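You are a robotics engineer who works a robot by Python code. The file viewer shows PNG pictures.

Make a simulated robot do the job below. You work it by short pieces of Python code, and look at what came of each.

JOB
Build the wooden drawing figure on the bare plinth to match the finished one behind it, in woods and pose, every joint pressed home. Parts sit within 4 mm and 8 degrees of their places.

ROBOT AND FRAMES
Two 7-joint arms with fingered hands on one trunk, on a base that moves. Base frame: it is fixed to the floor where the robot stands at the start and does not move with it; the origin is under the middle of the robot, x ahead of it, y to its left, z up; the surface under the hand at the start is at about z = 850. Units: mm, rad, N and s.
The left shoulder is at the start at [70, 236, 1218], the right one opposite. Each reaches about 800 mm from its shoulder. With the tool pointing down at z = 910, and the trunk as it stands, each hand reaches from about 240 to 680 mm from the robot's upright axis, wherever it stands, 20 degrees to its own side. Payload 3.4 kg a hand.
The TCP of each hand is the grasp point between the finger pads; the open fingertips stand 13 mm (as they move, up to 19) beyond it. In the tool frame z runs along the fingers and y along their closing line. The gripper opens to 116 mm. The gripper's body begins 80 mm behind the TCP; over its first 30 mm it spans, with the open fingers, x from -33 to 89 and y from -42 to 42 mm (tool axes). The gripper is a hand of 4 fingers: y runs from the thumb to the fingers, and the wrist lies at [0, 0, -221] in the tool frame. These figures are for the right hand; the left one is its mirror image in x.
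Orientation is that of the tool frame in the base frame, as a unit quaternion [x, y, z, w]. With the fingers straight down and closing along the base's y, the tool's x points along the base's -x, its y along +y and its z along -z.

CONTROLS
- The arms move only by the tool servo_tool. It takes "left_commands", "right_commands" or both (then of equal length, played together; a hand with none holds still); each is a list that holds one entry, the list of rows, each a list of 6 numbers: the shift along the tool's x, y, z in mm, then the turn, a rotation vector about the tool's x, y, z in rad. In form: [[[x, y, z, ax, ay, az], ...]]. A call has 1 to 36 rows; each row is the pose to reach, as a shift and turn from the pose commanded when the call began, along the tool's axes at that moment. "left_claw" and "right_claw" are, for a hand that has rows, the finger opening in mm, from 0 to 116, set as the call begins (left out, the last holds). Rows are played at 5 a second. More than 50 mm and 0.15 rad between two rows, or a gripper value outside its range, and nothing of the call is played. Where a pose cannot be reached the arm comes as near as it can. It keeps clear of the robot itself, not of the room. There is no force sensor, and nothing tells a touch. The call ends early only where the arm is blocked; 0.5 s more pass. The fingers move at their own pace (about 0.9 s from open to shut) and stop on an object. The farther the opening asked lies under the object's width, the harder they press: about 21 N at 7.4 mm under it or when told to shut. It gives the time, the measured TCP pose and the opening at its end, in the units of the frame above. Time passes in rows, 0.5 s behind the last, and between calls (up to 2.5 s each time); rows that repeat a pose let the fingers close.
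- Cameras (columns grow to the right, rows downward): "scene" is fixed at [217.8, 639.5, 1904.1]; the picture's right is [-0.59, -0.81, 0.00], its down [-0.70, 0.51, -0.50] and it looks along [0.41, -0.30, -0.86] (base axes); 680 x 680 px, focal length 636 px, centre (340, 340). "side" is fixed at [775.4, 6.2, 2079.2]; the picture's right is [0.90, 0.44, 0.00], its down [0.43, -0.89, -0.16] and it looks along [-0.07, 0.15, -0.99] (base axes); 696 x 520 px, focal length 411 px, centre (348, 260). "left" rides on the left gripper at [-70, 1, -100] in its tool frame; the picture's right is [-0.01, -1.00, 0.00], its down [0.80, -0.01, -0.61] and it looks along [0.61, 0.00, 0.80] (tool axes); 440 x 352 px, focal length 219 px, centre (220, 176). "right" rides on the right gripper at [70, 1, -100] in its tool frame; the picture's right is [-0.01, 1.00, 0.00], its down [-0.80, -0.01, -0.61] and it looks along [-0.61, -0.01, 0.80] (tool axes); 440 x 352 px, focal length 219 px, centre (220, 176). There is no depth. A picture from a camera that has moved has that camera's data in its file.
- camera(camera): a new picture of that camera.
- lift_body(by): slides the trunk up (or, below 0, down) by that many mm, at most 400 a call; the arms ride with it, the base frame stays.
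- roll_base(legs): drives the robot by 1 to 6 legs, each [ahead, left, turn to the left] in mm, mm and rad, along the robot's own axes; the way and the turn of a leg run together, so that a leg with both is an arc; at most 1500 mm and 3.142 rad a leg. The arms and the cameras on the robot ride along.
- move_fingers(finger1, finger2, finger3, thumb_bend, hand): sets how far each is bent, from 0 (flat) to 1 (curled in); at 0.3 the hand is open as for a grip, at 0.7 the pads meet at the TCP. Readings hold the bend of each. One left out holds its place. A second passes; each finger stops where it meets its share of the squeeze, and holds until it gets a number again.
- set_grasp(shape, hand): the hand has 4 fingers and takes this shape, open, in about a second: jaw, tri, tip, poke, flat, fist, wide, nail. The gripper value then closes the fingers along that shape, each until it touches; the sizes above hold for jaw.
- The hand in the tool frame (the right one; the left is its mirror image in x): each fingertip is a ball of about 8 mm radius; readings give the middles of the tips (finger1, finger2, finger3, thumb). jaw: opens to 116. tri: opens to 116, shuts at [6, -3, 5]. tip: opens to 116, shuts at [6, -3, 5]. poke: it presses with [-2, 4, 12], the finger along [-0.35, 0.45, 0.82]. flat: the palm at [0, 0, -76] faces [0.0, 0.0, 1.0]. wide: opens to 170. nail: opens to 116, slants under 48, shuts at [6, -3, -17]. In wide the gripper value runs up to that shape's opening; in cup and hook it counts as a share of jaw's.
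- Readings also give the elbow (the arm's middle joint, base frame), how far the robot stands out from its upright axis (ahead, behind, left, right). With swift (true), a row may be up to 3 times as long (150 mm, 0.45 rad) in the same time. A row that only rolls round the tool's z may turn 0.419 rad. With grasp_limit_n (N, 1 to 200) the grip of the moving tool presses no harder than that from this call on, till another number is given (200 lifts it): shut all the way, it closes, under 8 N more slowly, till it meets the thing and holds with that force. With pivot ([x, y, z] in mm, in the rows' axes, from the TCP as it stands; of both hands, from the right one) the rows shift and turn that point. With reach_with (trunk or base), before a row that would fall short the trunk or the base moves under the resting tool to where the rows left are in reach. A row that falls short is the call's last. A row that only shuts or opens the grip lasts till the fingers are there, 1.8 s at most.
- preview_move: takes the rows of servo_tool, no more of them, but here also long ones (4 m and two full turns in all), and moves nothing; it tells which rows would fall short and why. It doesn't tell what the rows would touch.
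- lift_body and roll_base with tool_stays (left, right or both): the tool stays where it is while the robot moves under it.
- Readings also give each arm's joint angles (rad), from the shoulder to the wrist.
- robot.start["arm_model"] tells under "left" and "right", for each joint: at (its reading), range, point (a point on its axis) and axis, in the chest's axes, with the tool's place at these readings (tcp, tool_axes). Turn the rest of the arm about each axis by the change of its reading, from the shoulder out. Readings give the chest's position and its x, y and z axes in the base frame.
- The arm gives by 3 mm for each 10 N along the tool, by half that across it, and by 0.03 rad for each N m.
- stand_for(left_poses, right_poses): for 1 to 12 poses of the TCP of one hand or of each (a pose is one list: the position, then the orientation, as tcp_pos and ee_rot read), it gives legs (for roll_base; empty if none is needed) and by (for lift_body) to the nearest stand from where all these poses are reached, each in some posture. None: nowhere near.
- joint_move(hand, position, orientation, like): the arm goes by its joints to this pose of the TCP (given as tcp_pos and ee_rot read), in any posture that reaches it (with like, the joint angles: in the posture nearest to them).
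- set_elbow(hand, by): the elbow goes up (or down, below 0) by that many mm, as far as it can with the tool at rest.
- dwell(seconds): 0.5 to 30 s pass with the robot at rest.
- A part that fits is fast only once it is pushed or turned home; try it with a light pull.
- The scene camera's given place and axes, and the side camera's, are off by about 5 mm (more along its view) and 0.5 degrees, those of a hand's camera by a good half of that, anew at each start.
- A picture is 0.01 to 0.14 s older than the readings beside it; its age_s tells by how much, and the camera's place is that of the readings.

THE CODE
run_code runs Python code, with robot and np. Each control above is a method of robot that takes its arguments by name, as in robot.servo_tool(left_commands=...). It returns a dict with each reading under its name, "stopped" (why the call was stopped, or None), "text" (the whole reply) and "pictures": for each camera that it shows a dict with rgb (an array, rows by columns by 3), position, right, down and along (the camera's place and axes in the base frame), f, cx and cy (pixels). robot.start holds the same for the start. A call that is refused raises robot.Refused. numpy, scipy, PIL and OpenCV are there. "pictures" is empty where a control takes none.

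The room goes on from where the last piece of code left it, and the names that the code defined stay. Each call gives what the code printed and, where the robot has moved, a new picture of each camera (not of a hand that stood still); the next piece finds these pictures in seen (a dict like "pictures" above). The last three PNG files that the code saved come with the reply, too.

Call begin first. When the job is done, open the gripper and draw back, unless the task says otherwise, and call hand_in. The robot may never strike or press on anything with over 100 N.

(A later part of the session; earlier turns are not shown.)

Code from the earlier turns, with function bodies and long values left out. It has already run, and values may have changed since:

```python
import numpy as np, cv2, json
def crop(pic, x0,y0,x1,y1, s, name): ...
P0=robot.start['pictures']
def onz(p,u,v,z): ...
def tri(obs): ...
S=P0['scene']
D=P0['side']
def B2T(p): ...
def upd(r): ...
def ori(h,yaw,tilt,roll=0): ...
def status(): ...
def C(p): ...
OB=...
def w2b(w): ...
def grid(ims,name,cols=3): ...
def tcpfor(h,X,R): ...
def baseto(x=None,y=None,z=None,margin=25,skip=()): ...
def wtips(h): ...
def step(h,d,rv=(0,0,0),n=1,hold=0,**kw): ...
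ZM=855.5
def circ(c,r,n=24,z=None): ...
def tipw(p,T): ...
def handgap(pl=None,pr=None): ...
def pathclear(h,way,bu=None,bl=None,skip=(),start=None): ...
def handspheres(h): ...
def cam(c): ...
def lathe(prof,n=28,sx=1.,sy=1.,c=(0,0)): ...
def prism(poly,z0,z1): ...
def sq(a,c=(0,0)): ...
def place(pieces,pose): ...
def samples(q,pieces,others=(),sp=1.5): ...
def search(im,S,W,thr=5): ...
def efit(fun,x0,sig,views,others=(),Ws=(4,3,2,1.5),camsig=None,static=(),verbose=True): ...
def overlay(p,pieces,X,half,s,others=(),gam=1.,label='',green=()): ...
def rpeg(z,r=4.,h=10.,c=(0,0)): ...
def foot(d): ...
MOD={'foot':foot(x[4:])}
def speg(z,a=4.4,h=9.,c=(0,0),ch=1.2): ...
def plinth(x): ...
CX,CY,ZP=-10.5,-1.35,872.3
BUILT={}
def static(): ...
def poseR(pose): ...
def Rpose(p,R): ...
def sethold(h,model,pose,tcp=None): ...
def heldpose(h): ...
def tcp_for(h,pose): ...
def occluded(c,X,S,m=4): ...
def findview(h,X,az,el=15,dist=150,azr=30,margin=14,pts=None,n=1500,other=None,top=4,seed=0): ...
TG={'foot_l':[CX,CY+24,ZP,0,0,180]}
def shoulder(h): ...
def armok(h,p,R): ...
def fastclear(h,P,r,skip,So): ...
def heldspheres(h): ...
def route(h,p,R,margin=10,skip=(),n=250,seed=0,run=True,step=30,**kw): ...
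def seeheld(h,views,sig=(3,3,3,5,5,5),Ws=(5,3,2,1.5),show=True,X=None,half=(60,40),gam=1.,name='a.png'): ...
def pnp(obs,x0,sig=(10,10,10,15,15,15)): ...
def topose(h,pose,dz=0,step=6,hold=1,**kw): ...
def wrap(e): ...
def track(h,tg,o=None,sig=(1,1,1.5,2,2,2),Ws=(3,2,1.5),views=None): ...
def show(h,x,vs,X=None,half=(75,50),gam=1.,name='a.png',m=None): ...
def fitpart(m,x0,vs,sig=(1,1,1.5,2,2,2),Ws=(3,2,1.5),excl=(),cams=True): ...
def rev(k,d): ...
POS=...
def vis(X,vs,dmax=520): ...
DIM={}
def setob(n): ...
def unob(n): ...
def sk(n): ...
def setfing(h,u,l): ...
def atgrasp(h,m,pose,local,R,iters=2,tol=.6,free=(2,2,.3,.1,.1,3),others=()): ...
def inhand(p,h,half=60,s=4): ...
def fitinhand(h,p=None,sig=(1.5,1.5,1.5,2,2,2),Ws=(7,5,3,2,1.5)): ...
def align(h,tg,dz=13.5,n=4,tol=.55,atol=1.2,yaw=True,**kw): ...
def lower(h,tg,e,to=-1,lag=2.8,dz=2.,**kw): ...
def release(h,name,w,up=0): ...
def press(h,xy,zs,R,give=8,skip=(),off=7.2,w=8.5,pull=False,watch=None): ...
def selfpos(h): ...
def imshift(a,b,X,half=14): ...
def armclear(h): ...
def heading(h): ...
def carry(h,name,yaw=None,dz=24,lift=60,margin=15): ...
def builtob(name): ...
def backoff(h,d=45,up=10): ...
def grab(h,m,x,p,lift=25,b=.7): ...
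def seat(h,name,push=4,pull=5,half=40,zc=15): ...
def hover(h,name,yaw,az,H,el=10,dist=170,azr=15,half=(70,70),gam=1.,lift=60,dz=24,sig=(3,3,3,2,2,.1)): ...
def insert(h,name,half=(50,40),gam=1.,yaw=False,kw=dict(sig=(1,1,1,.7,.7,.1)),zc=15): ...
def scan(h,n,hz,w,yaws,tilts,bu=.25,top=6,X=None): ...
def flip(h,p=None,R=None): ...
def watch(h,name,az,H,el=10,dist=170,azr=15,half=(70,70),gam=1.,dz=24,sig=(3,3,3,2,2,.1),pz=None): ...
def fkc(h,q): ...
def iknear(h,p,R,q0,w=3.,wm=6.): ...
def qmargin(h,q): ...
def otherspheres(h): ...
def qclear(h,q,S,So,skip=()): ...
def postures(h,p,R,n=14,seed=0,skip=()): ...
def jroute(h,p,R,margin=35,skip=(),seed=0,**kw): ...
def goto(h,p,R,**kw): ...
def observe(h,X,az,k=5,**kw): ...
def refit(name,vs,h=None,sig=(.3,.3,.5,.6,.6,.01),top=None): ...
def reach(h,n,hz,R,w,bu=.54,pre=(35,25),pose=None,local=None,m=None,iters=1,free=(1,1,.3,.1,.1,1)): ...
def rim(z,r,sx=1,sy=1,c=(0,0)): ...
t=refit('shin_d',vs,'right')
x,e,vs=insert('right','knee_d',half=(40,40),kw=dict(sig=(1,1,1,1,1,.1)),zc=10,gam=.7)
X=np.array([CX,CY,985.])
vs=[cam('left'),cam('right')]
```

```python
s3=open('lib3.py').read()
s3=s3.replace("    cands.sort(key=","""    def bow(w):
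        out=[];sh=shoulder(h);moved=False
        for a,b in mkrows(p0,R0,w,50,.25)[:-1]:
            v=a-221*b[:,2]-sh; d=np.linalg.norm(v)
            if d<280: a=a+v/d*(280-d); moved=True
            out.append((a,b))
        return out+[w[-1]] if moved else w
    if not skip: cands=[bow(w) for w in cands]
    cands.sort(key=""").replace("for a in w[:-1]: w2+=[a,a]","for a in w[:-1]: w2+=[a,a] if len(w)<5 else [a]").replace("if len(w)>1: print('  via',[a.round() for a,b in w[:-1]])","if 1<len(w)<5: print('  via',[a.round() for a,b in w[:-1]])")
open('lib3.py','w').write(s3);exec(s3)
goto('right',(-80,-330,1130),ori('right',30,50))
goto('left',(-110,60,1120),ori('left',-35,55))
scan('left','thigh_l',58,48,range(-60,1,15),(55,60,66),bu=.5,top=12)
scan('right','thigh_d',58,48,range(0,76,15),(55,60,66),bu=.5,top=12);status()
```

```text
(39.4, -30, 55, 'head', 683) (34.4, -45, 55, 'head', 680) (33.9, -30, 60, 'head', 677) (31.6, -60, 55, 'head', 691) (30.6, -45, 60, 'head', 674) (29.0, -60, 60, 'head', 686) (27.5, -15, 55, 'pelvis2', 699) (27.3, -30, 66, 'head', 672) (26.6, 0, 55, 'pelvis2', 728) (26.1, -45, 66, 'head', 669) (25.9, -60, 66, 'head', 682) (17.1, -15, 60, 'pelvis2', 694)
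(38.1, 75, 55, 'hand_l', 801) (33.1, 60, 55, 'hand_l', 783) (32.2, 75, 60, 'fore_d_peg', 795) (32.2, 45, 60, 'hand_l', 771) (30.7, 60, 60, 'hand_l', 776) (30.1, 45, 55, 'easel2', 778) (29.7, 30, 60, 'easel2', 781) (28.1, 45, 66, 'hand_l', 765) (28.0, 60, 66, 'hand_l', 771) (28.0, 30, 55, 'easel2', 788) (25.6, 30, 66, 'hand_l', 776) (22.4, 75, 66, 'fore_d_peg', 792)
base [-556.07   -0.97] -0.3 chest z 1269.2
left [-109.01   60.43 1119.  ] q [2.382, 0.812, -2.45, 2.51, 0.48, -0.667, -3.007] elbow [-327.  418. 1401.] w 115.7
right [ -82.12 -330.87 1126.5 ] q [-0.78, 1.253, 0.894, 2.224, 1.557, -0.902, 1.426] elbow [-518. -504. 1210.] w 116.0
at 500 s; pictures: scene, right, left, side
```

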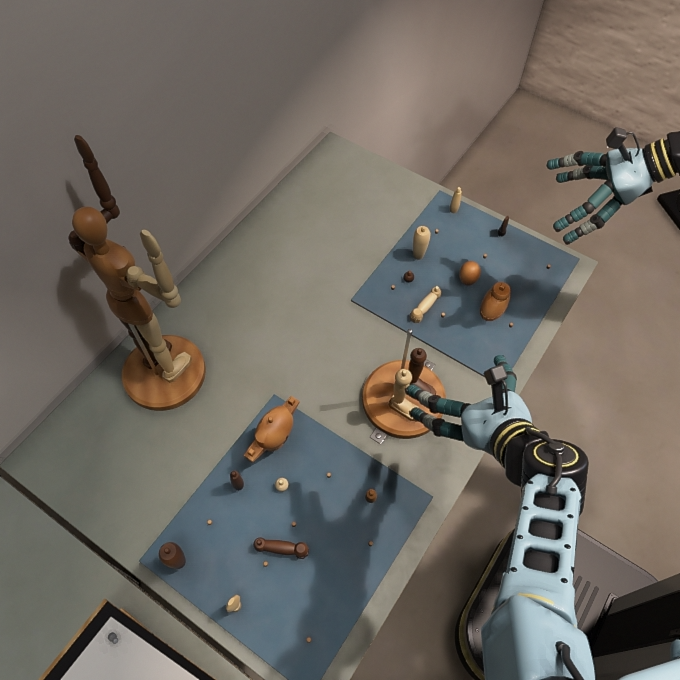

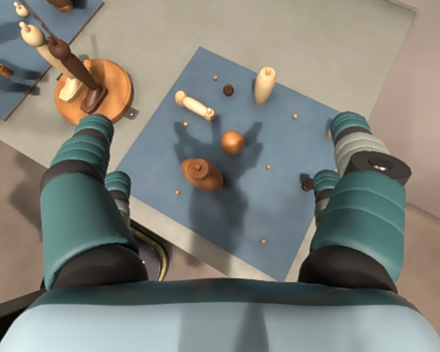

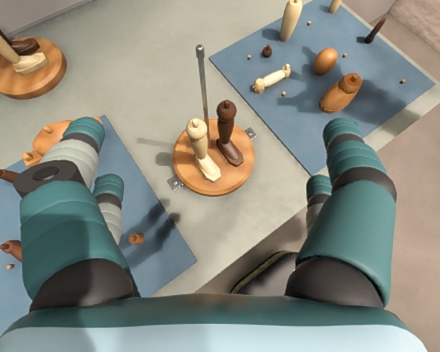

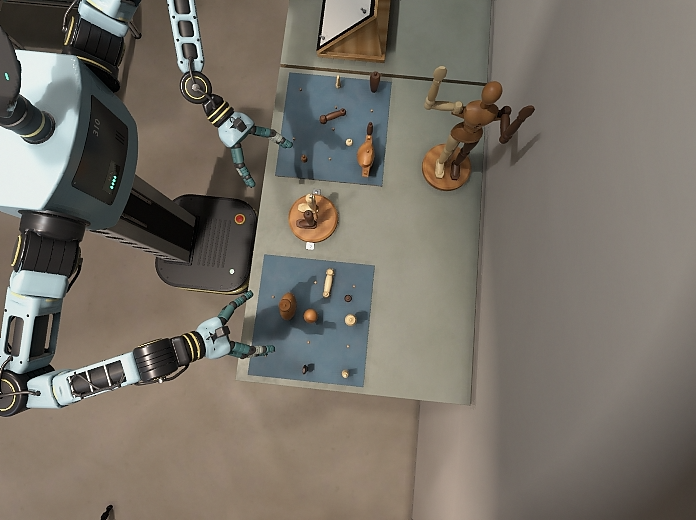

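```python
baseto(None,-240);baseto(-515,None)
R=ori('left',-30,64); setfing('left',.5,w2b(48))
X=np.r_[POS['thigh_l'],ZM+58]
for o in postures('left',tcpfor('left',X,R),R,skip=sk('thigh_l'))[:4]: print(o)
jroute('left',tcpfor('left',X+[-60,35,70],R),R)
x,p=reach('left','thigh_l',58,R,48,bu=.5,pre=(40,25));status()
```

```text
(np.float64(0.5178848733696507), array([ 0.68,  0.13, -0.98,  1.18,  0.08, -0.49,  2.18]), np.float64(29.36065582551843), array([-257.03,    5.41, 1066.44]))
(np.float64(0.5178254771353906), array([ 0.68,  0.13, -0.98,  1.18,  0.08, -0.49,  2.18]), np.float64(29.35685673331396), array([-257.05,    5.4 , 1066.43]))
(np.float64(0.516073862803789), array([ 0.68,  0.12, -0.97,  1.18,  0.08, -0.49,  2.18]), np.float64(29.359415708849795), array([-257.41,    5.07, 1066.09]))
(np.float64(0.38770391326491593), array([ 0.56,  0.02, -0.73,  1.18,  0.11, -0.5 ,  1.86]), np.float64(29.37032494732344), array([-280.06,  -20.24, 1047.75]))
jm [ 0.43  0.47 -0.77  2.1   0.18 -1.    2.09] -> [0.621, 0.606, -0.979, 2.112, 0.178, -0.977, 2.335]
fit [ 134.72 -294.46  856.3     0.1     0.05   -0.2 ] sd [0.18 0.14 0.24 0.08 0.09 0.96] n/med [(162, 0.13)]
n 22 extra [-0.7 -0.4  0.1  0.  -0.1  0. ] part [ 134.44 -294.65  856.61    0.18    0.17   -0.77] to go [-1.6  -1.2   1.36]
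n 21 extra [-0.8 -0.6  0.1  0.  -0.1  0.1] part [ 134.77 -295.22  856.11    0.16    0.14   -0.56] to go [-0.98 -1.24 -1.45]
[(6.9, 'thigh_l'), (26.0, 'thigh_l_peg'), (30.1, 'head')]
base [-511.77 -240.36] -0.2 chest z 1269.7
left [ 138.23 -296.78  934.5 ] q [0.71, 0.161, -1.042, 1.21, 0.045, -0.494, 2.283] elbow [-251.   15. 1072.] w 59.3
right [ -40.13 -569.31 1127.  ] q [-0.764, 1.244, 0.883, 2.229, 1.55, -0.909, 1.428] elbow [-476. -741. 1210.] w 116.0
at 516 s; pictures: scene, right, left, side, a.png
```

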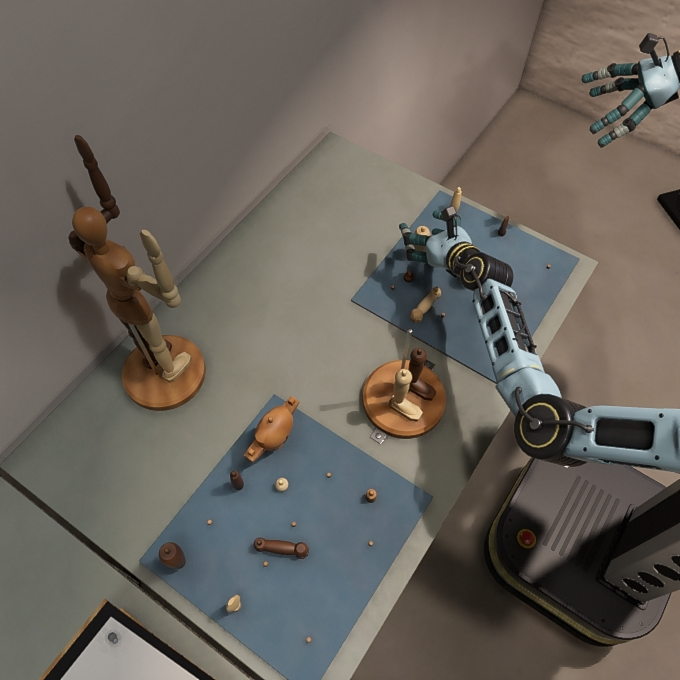

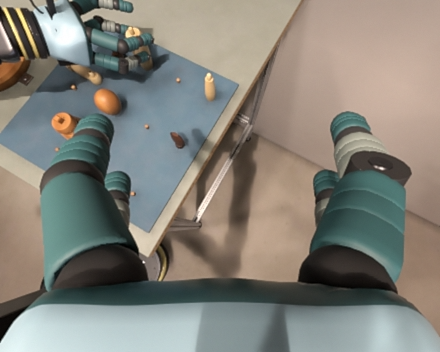

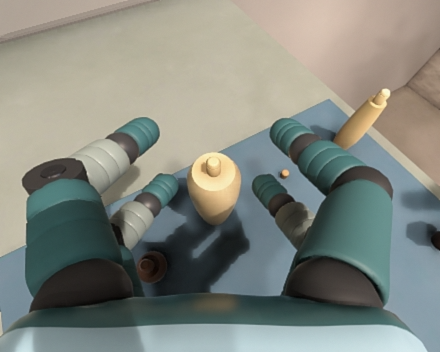

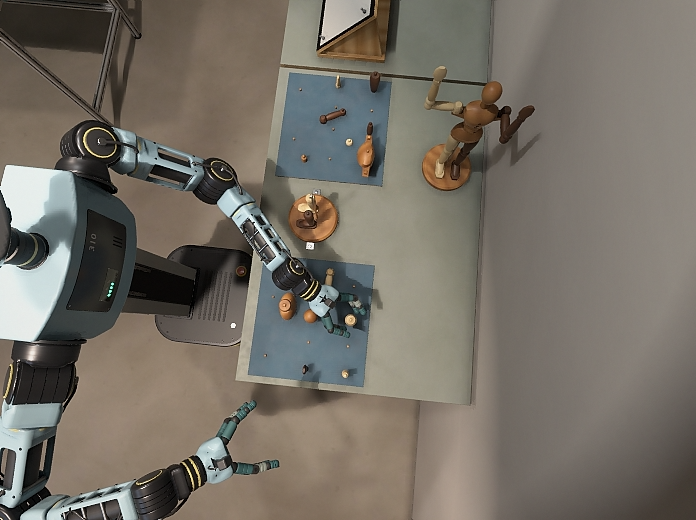

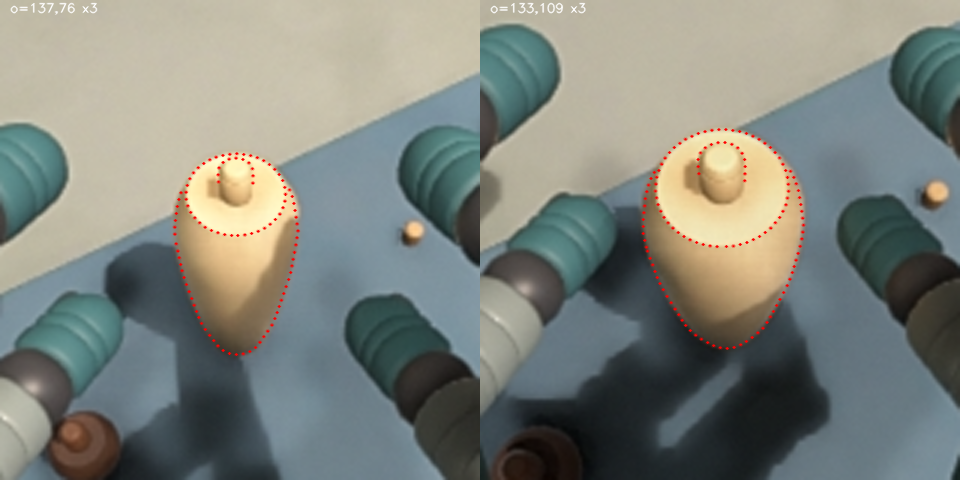

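```python
for u,v in[(137,35),(100,118),(0,30),(117,5),(0,42)]: print([B2T(onz(D,u,v,z)).round() for z in(0,500,900)])
a,b=grab('left','thigh',x,p,lift=35); unob('thigh_l')
c=fitinhand('left',sig=(.7,.7,.7,2,2,.1)); grid([inhand(c,'left',50,4)],'b.png')
step('left',(0,0,60),n=3)
goto('left',(-70,-200,1080),ori('left',-45,64),margin=25)
baseto(-556,None);baseto(None,0)
carry('left','thigh_l',-62,lift=0)
x,e,vs=watch('left','thigh_l',30,82,el=8,dist=170,azr=15,half=(70,75),sig=(3,3,3,1,1,.1),pz=(-5,8,20,45));status()
```

```text
[array([-1227.,  1180.,     0.]), array([-901.,  820.,  500.]), array([-640.,  531.,  900.])]
[array([-1333.,   662.,     0.]), array([-981.,  426.,  500.]), array([-700.,  237.,  900.])]
[array([-2005.,  1130.,     0.]), array([-1492.,   781.,   500.]), array([-1081.,   503.,   900.])]
[array([-1377.,  1357.,     0.]), array([-1015.,   954.,   500.]), array([-725.,  631.,  900.])]
[array([-1986.,  1056.,     0.]), array([-1478.,   725.,   500.]), array([-1071.,   461.,   900.])]
closed [ 18.5  21.6   8.1  19.3 -21.5   7. ] [0.5, 0.59, 0.6, 0.5]
lifted [ 18.5  21.6   8.1  19.3 -21.5   7. ]
fit [ 132.95 -296.09  891.54    1.35    0.01   -0.46] sd [0.16 0.16 0.26 0.12 0.13 0.1 ] n/med [(181, 0.15)]
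in-hand change [-0.51  1.18 -0.21  1.24 -0.15  0.  ]
view [ 35.   8. 172.  -2.  14.]
hover [ 0.71 -3.49 19.95 -1.91  0.47 -0.23]
base [-553.93    3.15] -0.2 chest z 1271.3
left [  -7.13   20.47 1095.  ] q [0.988, 0.827, -1.117, 1.848, 1.515, -0.564, 1.255] elbow [-307.  421. 1168.] w 59.3
right [ -54.71  -10.84 1006.5 ] q [-0.133, 0.201, -0.508, 1.71, -0.028, 0.354, 1.712] elbow [-497. -274. 1000.] w 116.0
at 533 s; pictures: scene, right, left, side, b.png, a.png
```

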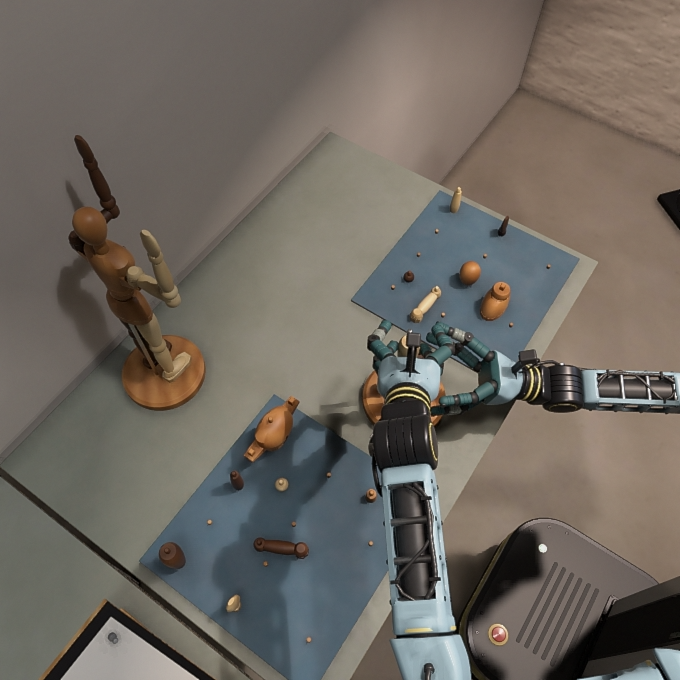

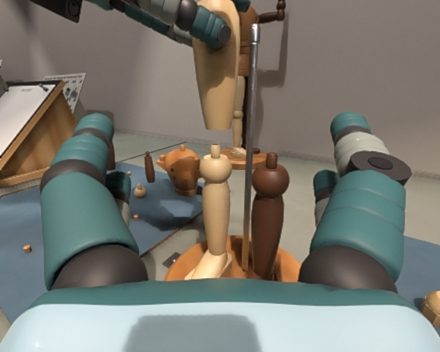

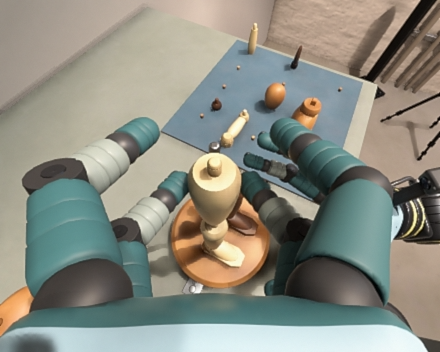

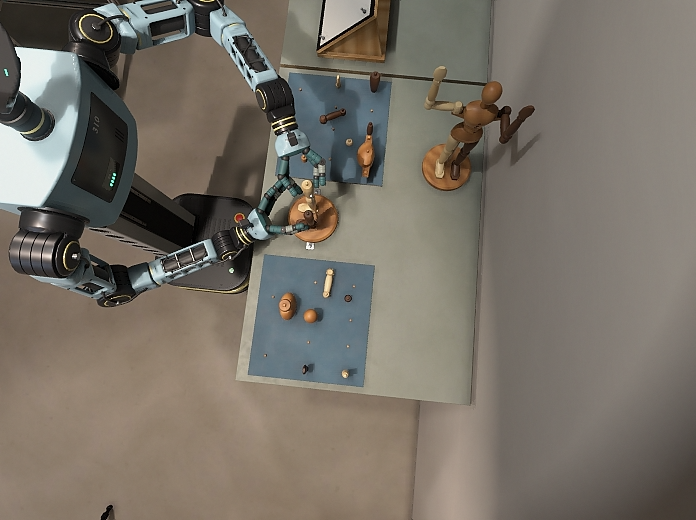

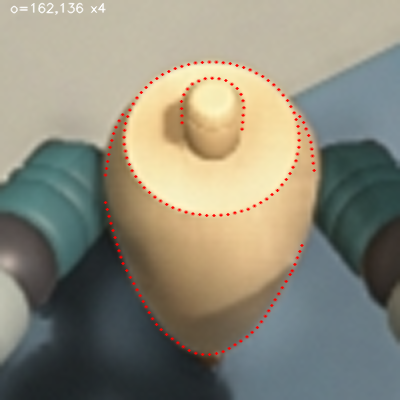

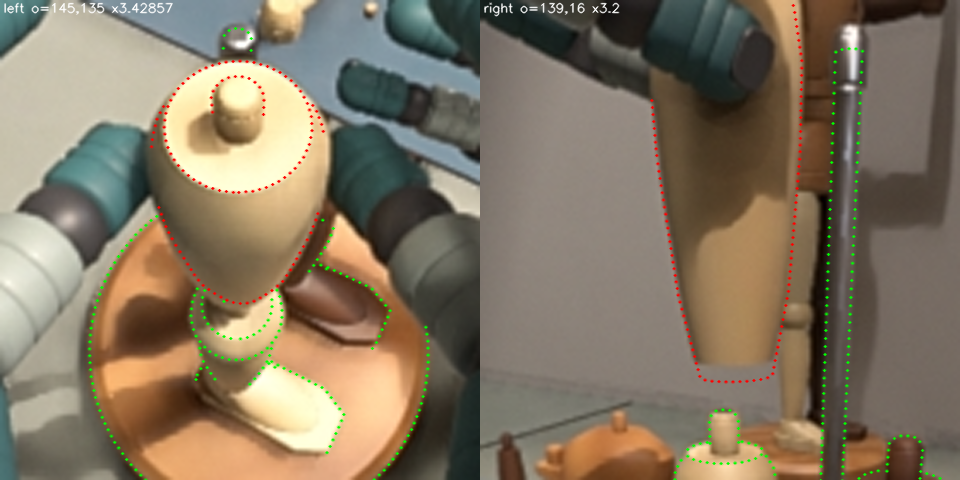

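```python
PL=plinth([CX,CY,ZP,0.1,74.9,5.6,0,24,4.45,9.3,14,2.9,212.7]); OB['rod']=((CX+14,CY,872),(CX+14,CY,1084),3.5)
x0=heldpose('left'); x0[2]+=4; x0[3:5]=0; sethold('left','thigh',x0)
x,e,vs=track('left',TG['thigh_l'],sig=(2,2,2,2,2,.1),Ws=(3,2,1.5),views=vs);print(e)
show('left',x,vs,np.array(TG['thigh_l'][:3])+[0,0,50],half=(60,70))
```

```text
[ 0.83 -1.93 23.68  0.36 -0.51 -0.22]
at 533 s; pictures: a.png
```

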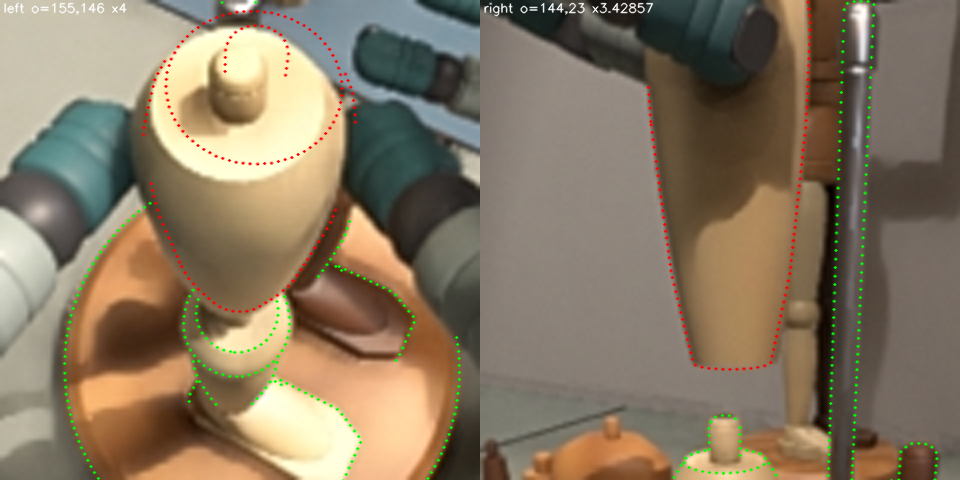

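```python
x0=np.array(TG['thigh_l'],float)+[.71,-3.49,19.95,-1.91,.47,0]
d=C(vs[0])['position']-(x0[:3]+[0,0,50]); x0[:3]+=d/d[2]*3.7
def revr(k,d): return rev(k,d)+[rim(d[-3],d[-4])]
y=efit(lambda x:place(revr('thigh',x[6:]),x[:6]),np.r_[x0,DIM['thigh']],[2,2,2,2,2,.1]+[.4]*6+[2,.3,.5],vs,others=static(),Ws=(4,3,2,1.5))
DIM['thigh']=y[6:];MOD['thigh']=revr('thigh',y[6:]);x=y[:6];sethold('left','thigh',x);print(wrap(x-TG['thigh_l']))
show('left',x,vs,np.array(TG['thigh_l'][:3])+[0,0,50],half=(60,70))
```

```text
fit [  -9.76   20.92 1016.28   -0.39    0.94  -32.38    9.33   12.55   16.06   16.43   15.45   12.51   76.72    4.05    9.95] sd [0.22 0.19 0.16 0.19 0.18 0.1  0.17 0.12 0.09 0.14 0.09 0.05 0.27 0.09 0.36] n/med [(177, 0.17), (150, 0.17)]
[ 0.74 -1.83 23.78 -0.39  0.94 -0.01]
at 533 s; pictures: a.png
```

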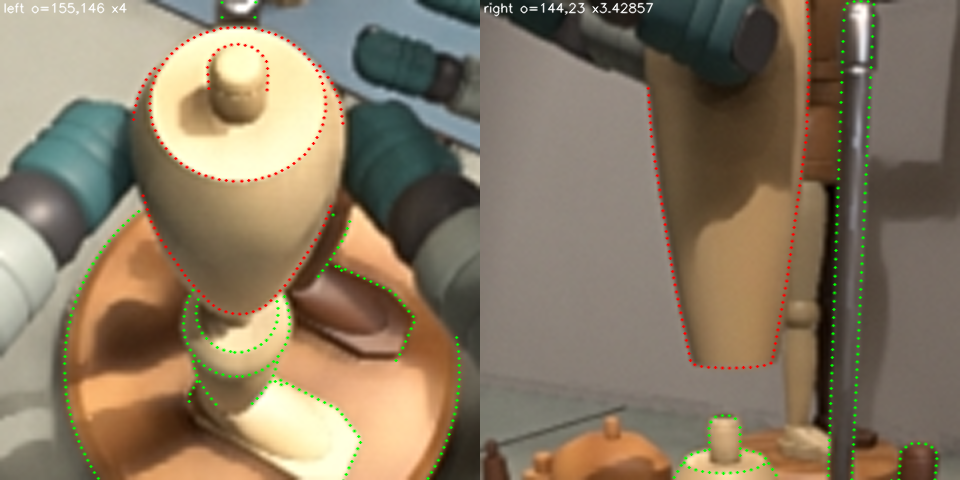

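```python
x,e,vs=insert('left','thigh_l',half=(50,40),zc=15)
if e[2]<1.5: seat('left','thigh_l',push=5,pull=5,half=45,zc=25)
```

```text
align [ 0.54 -1.15 14.12 -0.03 -0.12 -0.19]
align [ 0.21 -0.82 14.57 -0.07 -0.21 -0.08]
align [ 0.11 -0.25 13.23 -0.3  -0.   -0.09]
cmd 11.2 err [ 0.73  0.28 11.56 -0.09 -0.09 -0.1 ]
cmd 9.2 err [ 0.39  1.02  9.61  0.44 -0.31 -0.05]
cmd 7.2 err [-0.65 -0.21  7.36 -0.23  0.31 -0.06]
cmd 5.2 err [-0.31  0.24  5.81  0.05  0.65 -0.23]
cmd 3.2 err [-0.49  0.37  4.04  0.64  0.75 -0.13]
cmd 1.2 err [-0.64  0.22  2.36  0.07  0.25 -0.23]
cmd -0.8 err [-0.87  0.39  0.77  0.44  0.37 -0.24]
cmd -1.0 err [-0.92  0.58  1.22  0.69  0.44 -0.25]
seat (cmd,meas) [(-2.5, 0.9), (-5.0, -3.6), (0.0, -1.7), (2.5, 1.6), (5.0, 3.9), (2.0, 3.5)]
at 544 s; pictures: scene, left, side, b.png, c.png
```

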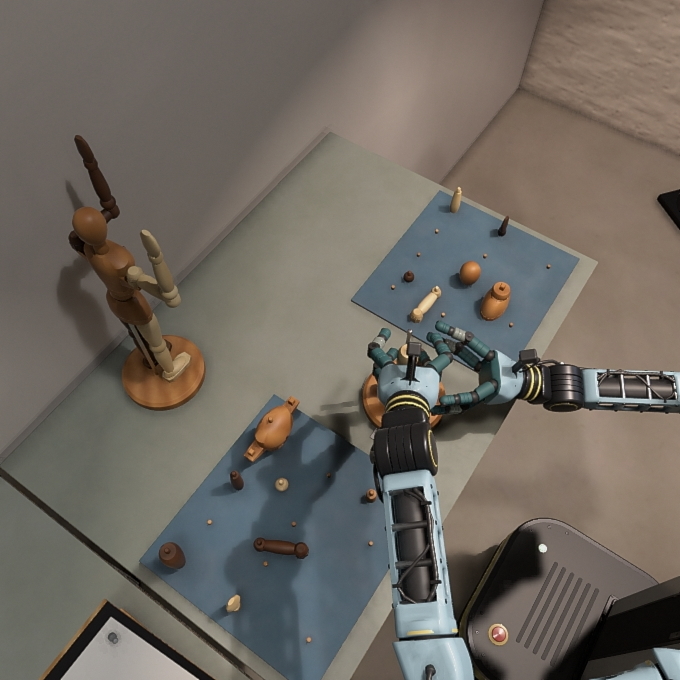

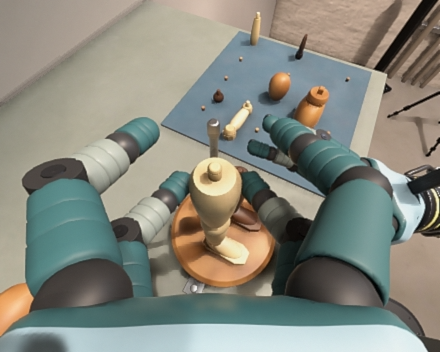

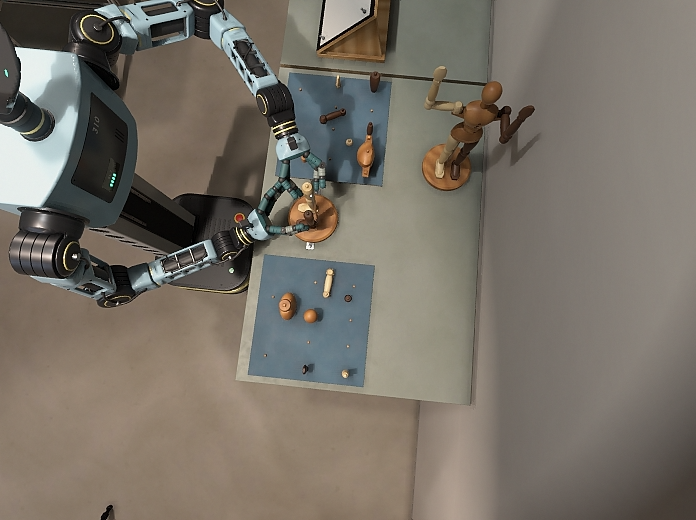

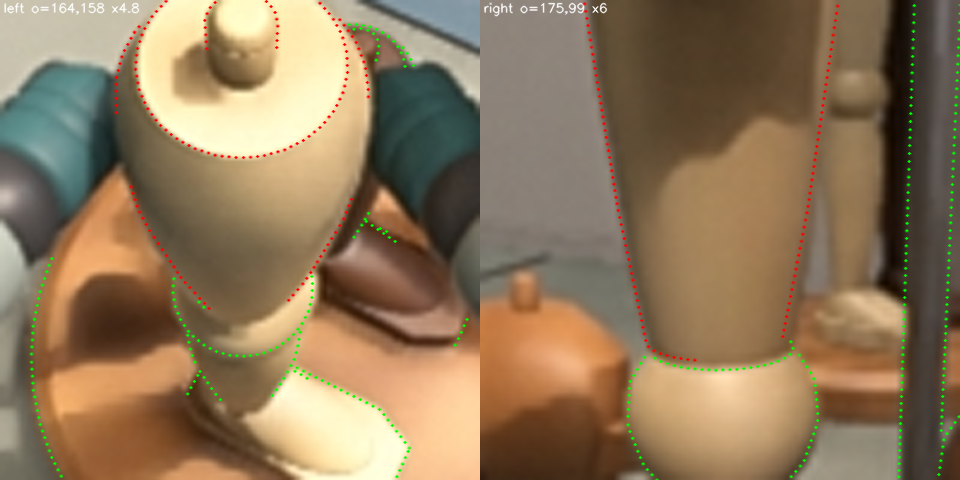

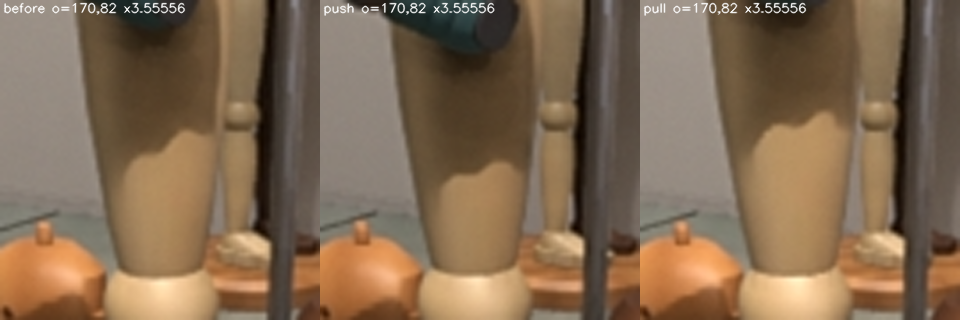

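```python
release('left','thigh_l',48); backoff('left',55,0)
upd(robot.set_grasp(shape='jaw',hand='left'))
DIM['thigh'][-3]=81.5; builtob('thigh_l')
step('right',(-15,-10,35),n=3)
X=np.array([CX,CY+10,1045.]); observe('left',X,-50,el=12,dist=170,azr=12)
vs=[cam('left'),cam('right')]
for p in vs: p['extra']=np.zeros(6)
del BUILT['thigh_l']
efit(lambda x:[],[0],[1],vs,static=static(),others=place(MOD['thigh'],TG['thigh_l']),camsig=(.8,.12),Ws=(4,2.5,1.5),verbose=False)
d=DIM['thigh'].copy(); d[-3]=80
y=efit(lambda x:place(revr('thigh',x[6:]),x[:6]),np.r_[TG['thigh_l'],d],[.3,.3,.1,2,2,.1]+[.4]*6+[3,.3,.5],vs,others=static(),Ws=(5,3,2,1.5))
grid([overlay(p,place(revr('thigh',y[6:]),y[:6]),X,80,3.5,green=static(),gam=.8) for p in vs],'a.png')
```

```text
via [array([ -52.,  110., 1082.])]
view [-59.  12. 219.  -6.  18.]
fit [-10.82  22.96 992.49   0.21   0.13 -32.37  10.05  13.09  16.04  16.43  14.82  11.74  81.68   3.92   9.73] sd [0.13 0.14 0.1  0.13 0.13 0.1  0.19 0.12 0.11 0.12 0.16 0.22 0.14 0.1  0.2 ] n/med [(161, 0.25), (160, 0.26)]
at 551 s; pictures: scene, right, left, side, a.png
```

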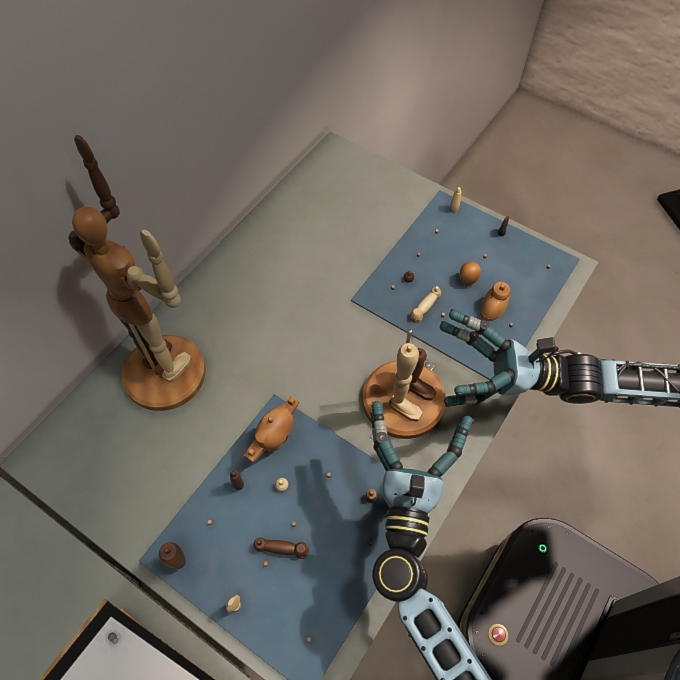

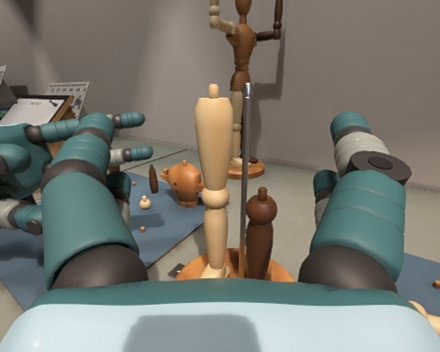

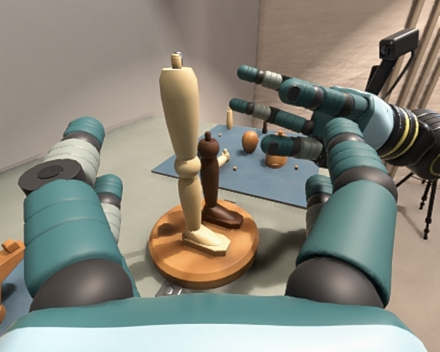

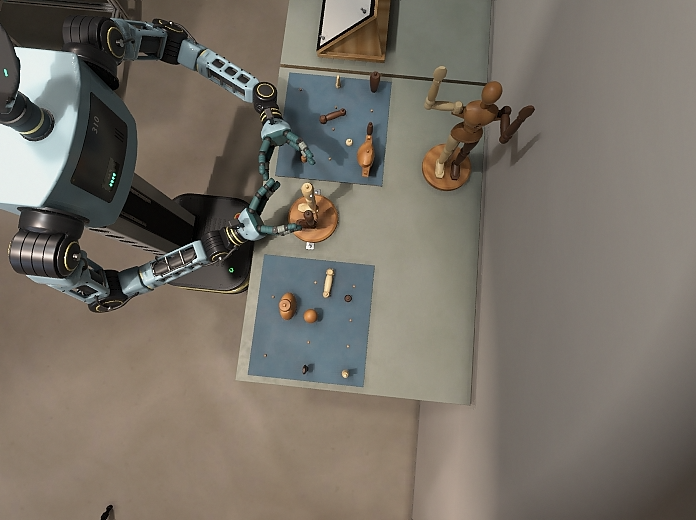

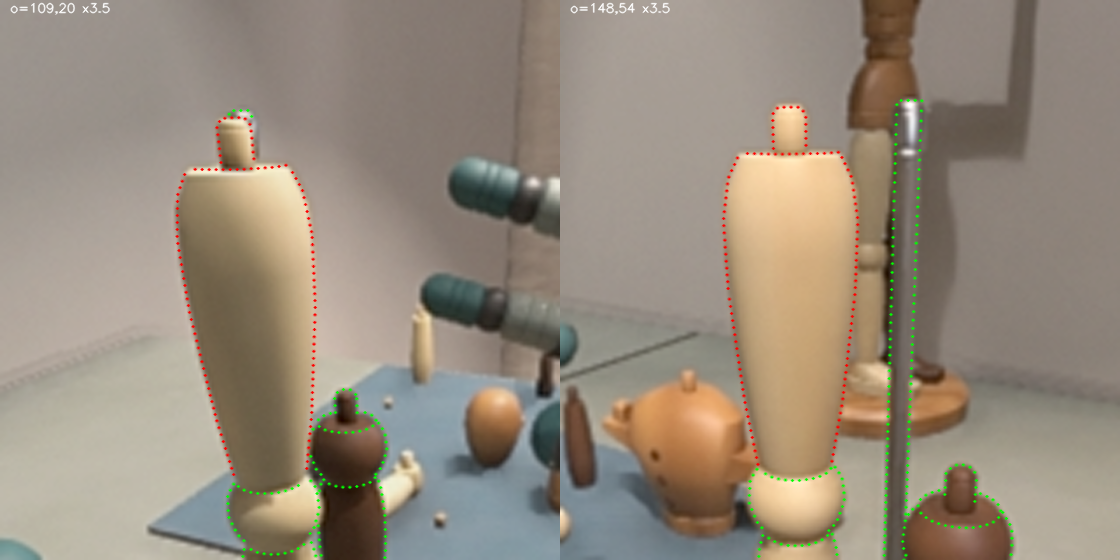

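```python
DIM['thigh']=y[6:];MOD['thigh']=revr('thigh',y[6:]);BUILT['thigh_l']=('thigh',np.array([CX-.1,CY+24.1,992.5,0,0,0]));builtob('thigh_l')
PLb=P0['left']
for a,b in[((212,193),(100,118)),((147,212),(0,30))]:
    X,r=tri([(PLb,*a),(D,*b)]); print(B2T(X),r)
print(B2T(onz(D,137,35,0)),B2T(onz(PLb,255,275,0)))
crop(PLb,90,170,300,310,4,'a.png')
p=cam('side');crop(p,0,0,210,140,4,'b.png')
```

```text
[-1346.15   661.57  -101.54] [array([-2.1,  6.1]), array([8.3, 8.9])]
[ 1192.7  -1080.    2994.93] [array([ 5.6, -9.7]), array([-36. , -47.3])]
[-1227.46  1180.23     0.  ] [-2580.61   563.29     0.  ]
at 551 s; pictures: a.png, b.png
```

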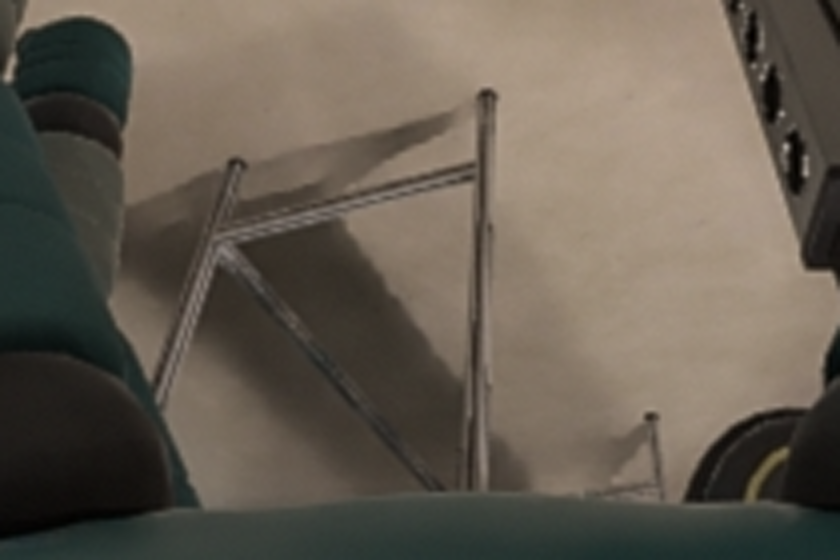

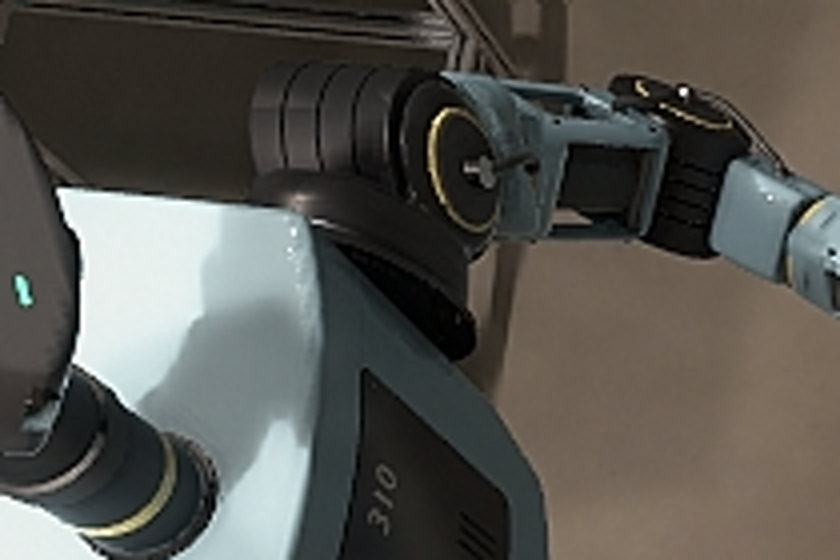

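```python
goto('left',(-110,330,1150),ori('left',-35,40))
setfing('right',.5,w2b(48))
goto('right',(-120,-20,1060),ori('right',45,64))
baseto(None,350);baseto(-515,None);status()
R=ori('right',45,62)
x,p=reach('right','thigh_d',58,R,48,bu=.5,pre=(40,25));status()
```

```text
via [array([ -82.,  -21., 1046.]), array([ -95.,  -21., 1051.]), array([-107.,  -20., 1055.])]
base [-510.99  348.59] 0.1 chest z 1268.6
left [ -61.52  676.54 1151.2 ] q [-0.766, 1.349, 1.033, 2.194, 1.693, -1.182, 1.405] elbow [-453.  855. 1233.] w 116.1
right [ -73.73  325.76 1058.7 ] q [0.162, 0.688, -0.637, 2.41, 0.438, -0.899, 1.847] elbow [-383.  -48. 1054.] w 59.1
fit [133.24 445.1  855.42   0.13  -0.13   0.07] sd [0.16 0.16 0.25 0.09 0.09 0.96] n/med [(161, 0.22)]
n 0 extra [0. 0. 0. 0. 0. 0.] part [132.67 445.6  855.92   0.2   -0.2    0.28] to go [-1.74  1.57 -0.49]
n 0 extra [0. 0. 0. 0. 0. 0.] part [132.84 444.27 855.76   0.19  -0.23   0.24] to go [-0.01  0.04 -1.26]
[(7.5, 'thigh_d'), (26.6, 'thigh_d_peg'), (31.3, 'hand_l')]
base [-510.96  348.69] 0.1 chest z 1268.6
left [ -63.02  677.09 1151.6 ] q [-0.764, 1.344, 1.037, 2.201, 1.691, -1.187, 1.408] elbow [-454.  858. 1231.] w 116.1
right [136.01 447.36 934.  ] q [0.735, 0.04, -0.908, 1.026, 0.73, -0.44, 1.403] elbow [-243.  124. 1078.] w 59.1
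at 568 s; pictures: scene, right, left, side, a.png
```

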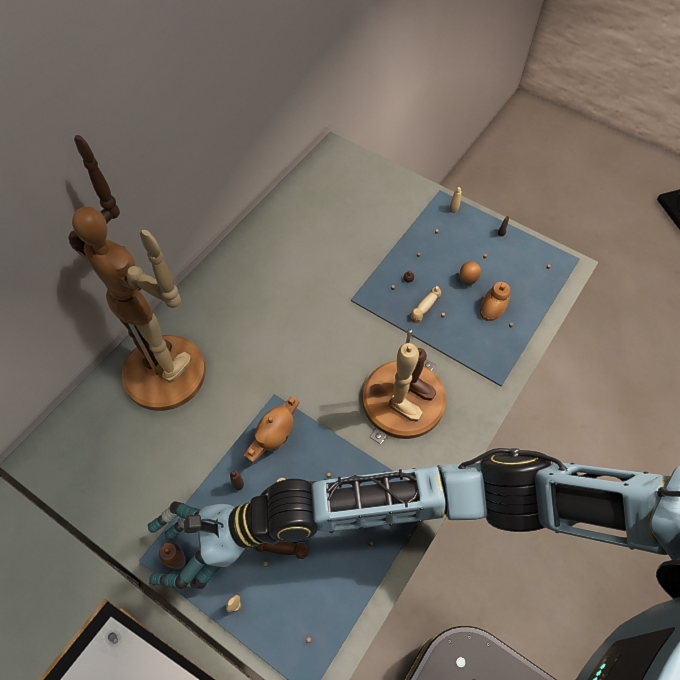

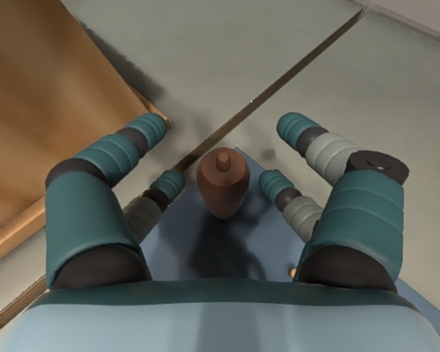

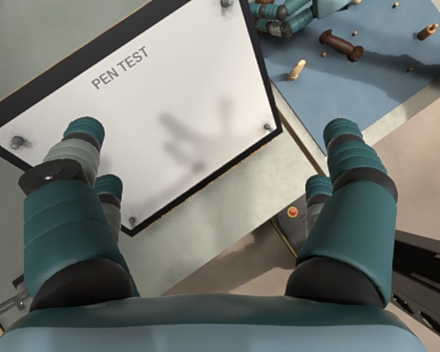

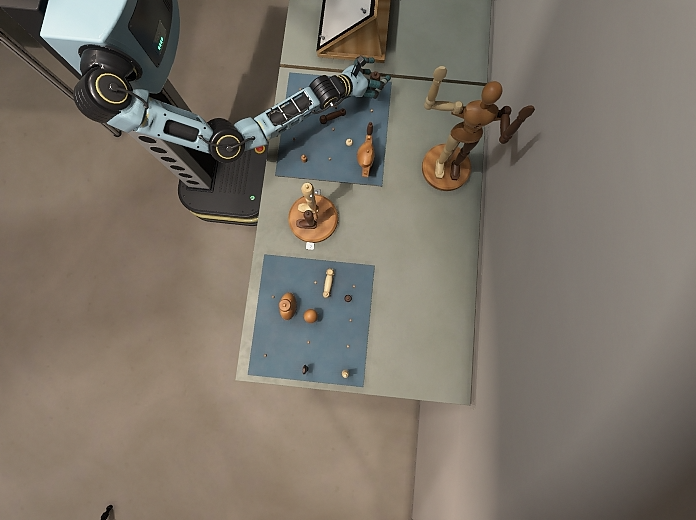

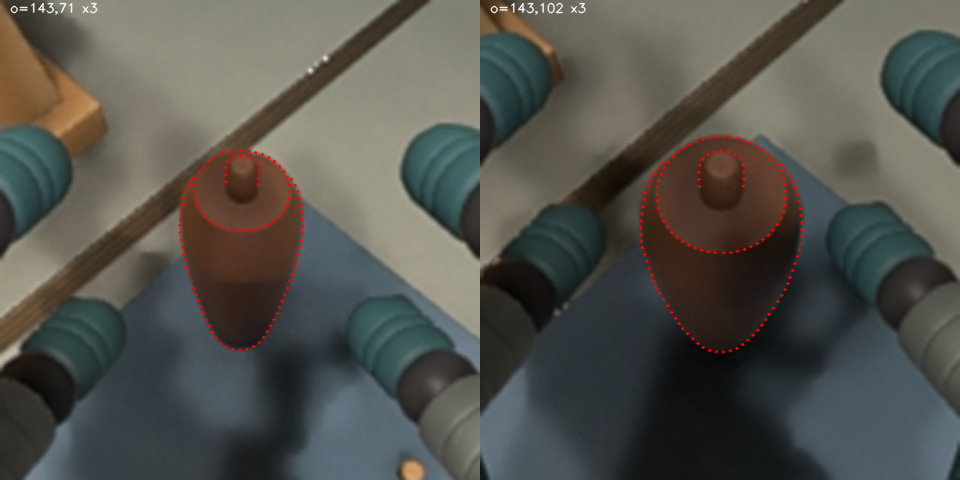

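```python
a,b=grab('right','thigh',x,p,lift=35); unob('thigh_d')
c=fitinhand('right',sig=(.7,.7,.7,1,1,.1)); grid([inhand(c,'right',50,4)],'b.png')
step('right',(-10,-10,60),n=3)
goto('right',(-85,325,1070),ori('right',50,62),margin=25)
baseto(-556,None);baseto(None,0)
carry('right','thigh_d',62,lift=0)
x,e,vs=watch('right','thigh_d',-25,82,el=8,dist=190,azr=12,half=(70,75),sig=(3,3,3,1,1,.1),pz=(-5,8,20,45),gam=.8);status()
```

```text
closed [-18.8  22.5   7.4 -18.3 -22.    6.9] [0.5, 0.6, 0.6, 0.51]
lifted [-18.8  22.5   7.4 -18.3 -22.    6.9]
fit [134.46 444.66 891.32  -0.5   -1.25   0.27] sd [0.28 0.15 0.28 0.11 0.19 0.1 ] n/med [(175, 0.18)]
in-hand change [ 2.34 -0.65  2.33 -0.67 -1.12 -0.  ]
view [-21.   8. 192.  -2.  14.]
hover [-0.51 -0.38 26.56  0.59 -0.18 -0.08]
base [-552.53    2.32] 0.2 chest z 1270.4
left [ -82.2    -5.09 1008.1 ] q [-0.305, 0.012, -0.504, 1.768, 0.106, 0.358, 1.318] elbow [-543.  228. 1000.] w 116.1
right [  -8.29  -21.03 1094.4 ] q [0.696, 0.644, -0.7, 1.854, 1.306, -0.913, 1.23] elbow [-319. -382. 1108.] w 59.5
at 588 s; pictures: scene, right, left, side, b.png, a.png
```

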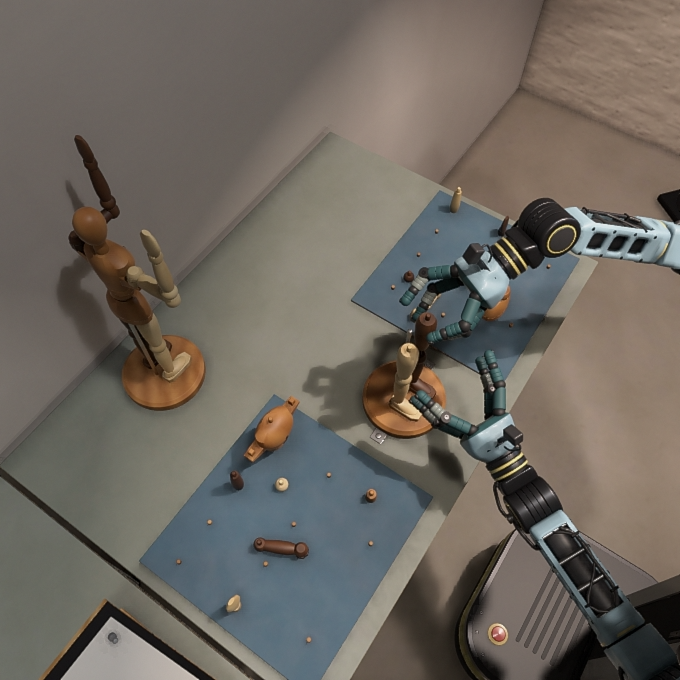

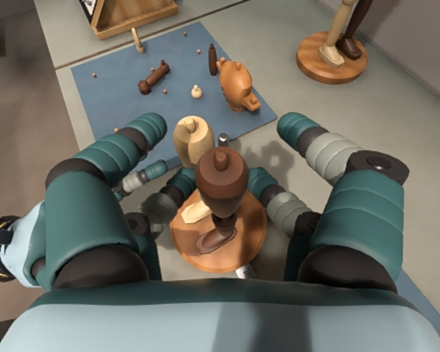

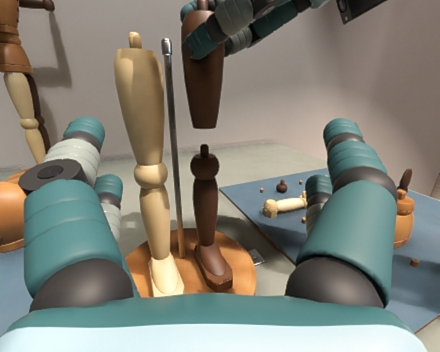

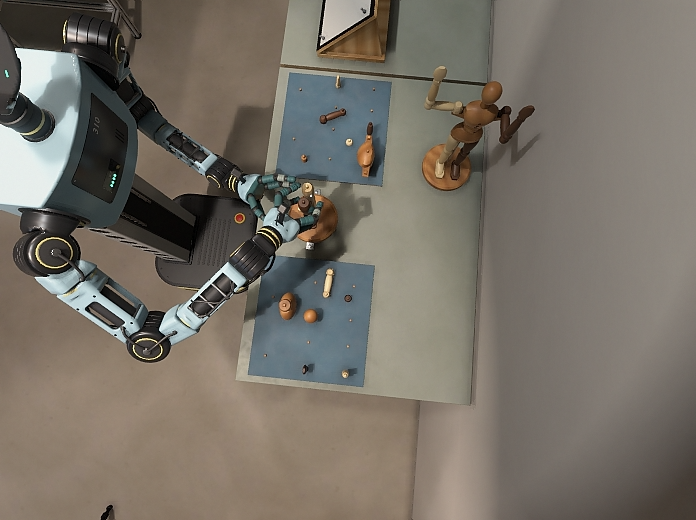

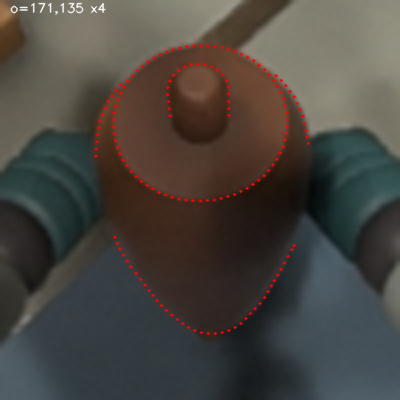

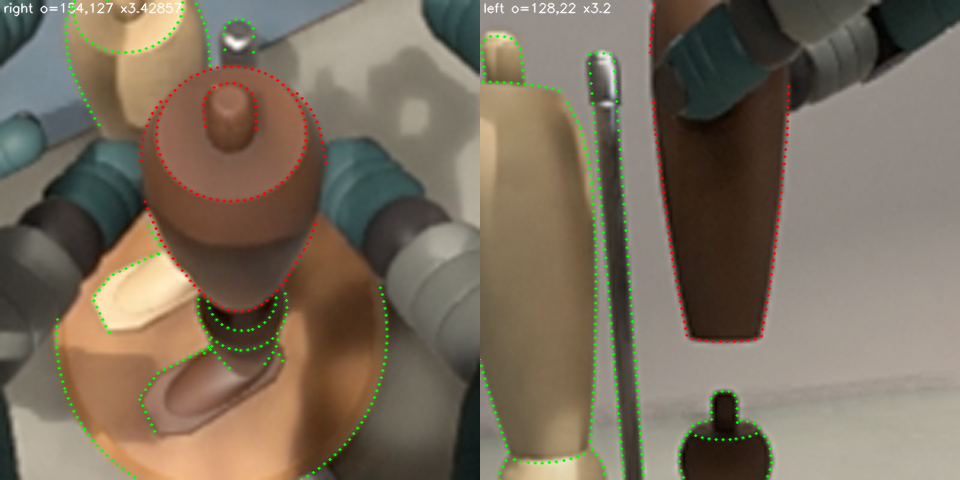

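```python
x,e,vs=insert('right','thigh_d',half=(50,40),zc=15,gam=.7)
if e[2]<1.5: seat('right','thigh_d',push=5,pull=5,half=62,zc=45)
```

```text
align [-0.26  0.89 13.33 -0.21 -0.05  0.07]
align [ 0.07  0.21 13.14 -0.19 -0.09  0.07]
cmd 11.1 err [-0.18 -0.17 12.03 -0.14  0.04  0.07]
cmd 9.1 err [ 0.56 -0.25  9.74 -0.28  0.01  0.07]
cmd 7.1 err [-0.26  0.31  8.28 -0.22  0.06  0.07]
cmd 5.1 err [-0.37  0.38  5.88 -0.44 -0.14  0.07]
cmd 3.1 err [-0.26  0.31  3.2  -0.57  0.03  0.06]
cmd 1.1 err [ 0.34  0.06  1.76 -0.69 -0.05  0.06]
cmd -0.9 err [ 0.17  0.05  0.28 -0.53 -0.4   0.09]
cmd -1.0 err [ 0.19  0.01  0.17 -0.9  -0.47  0.13]
seat (cmd,meas) [(-2.5, -1.3), (-5.0, -4.8), (0.0, -4.0), (2.5, 0.4), (5.0, 3.8), (2.0, 2.4)]
at 599 s; pictures: scene, right, side, b.png, c.png
```

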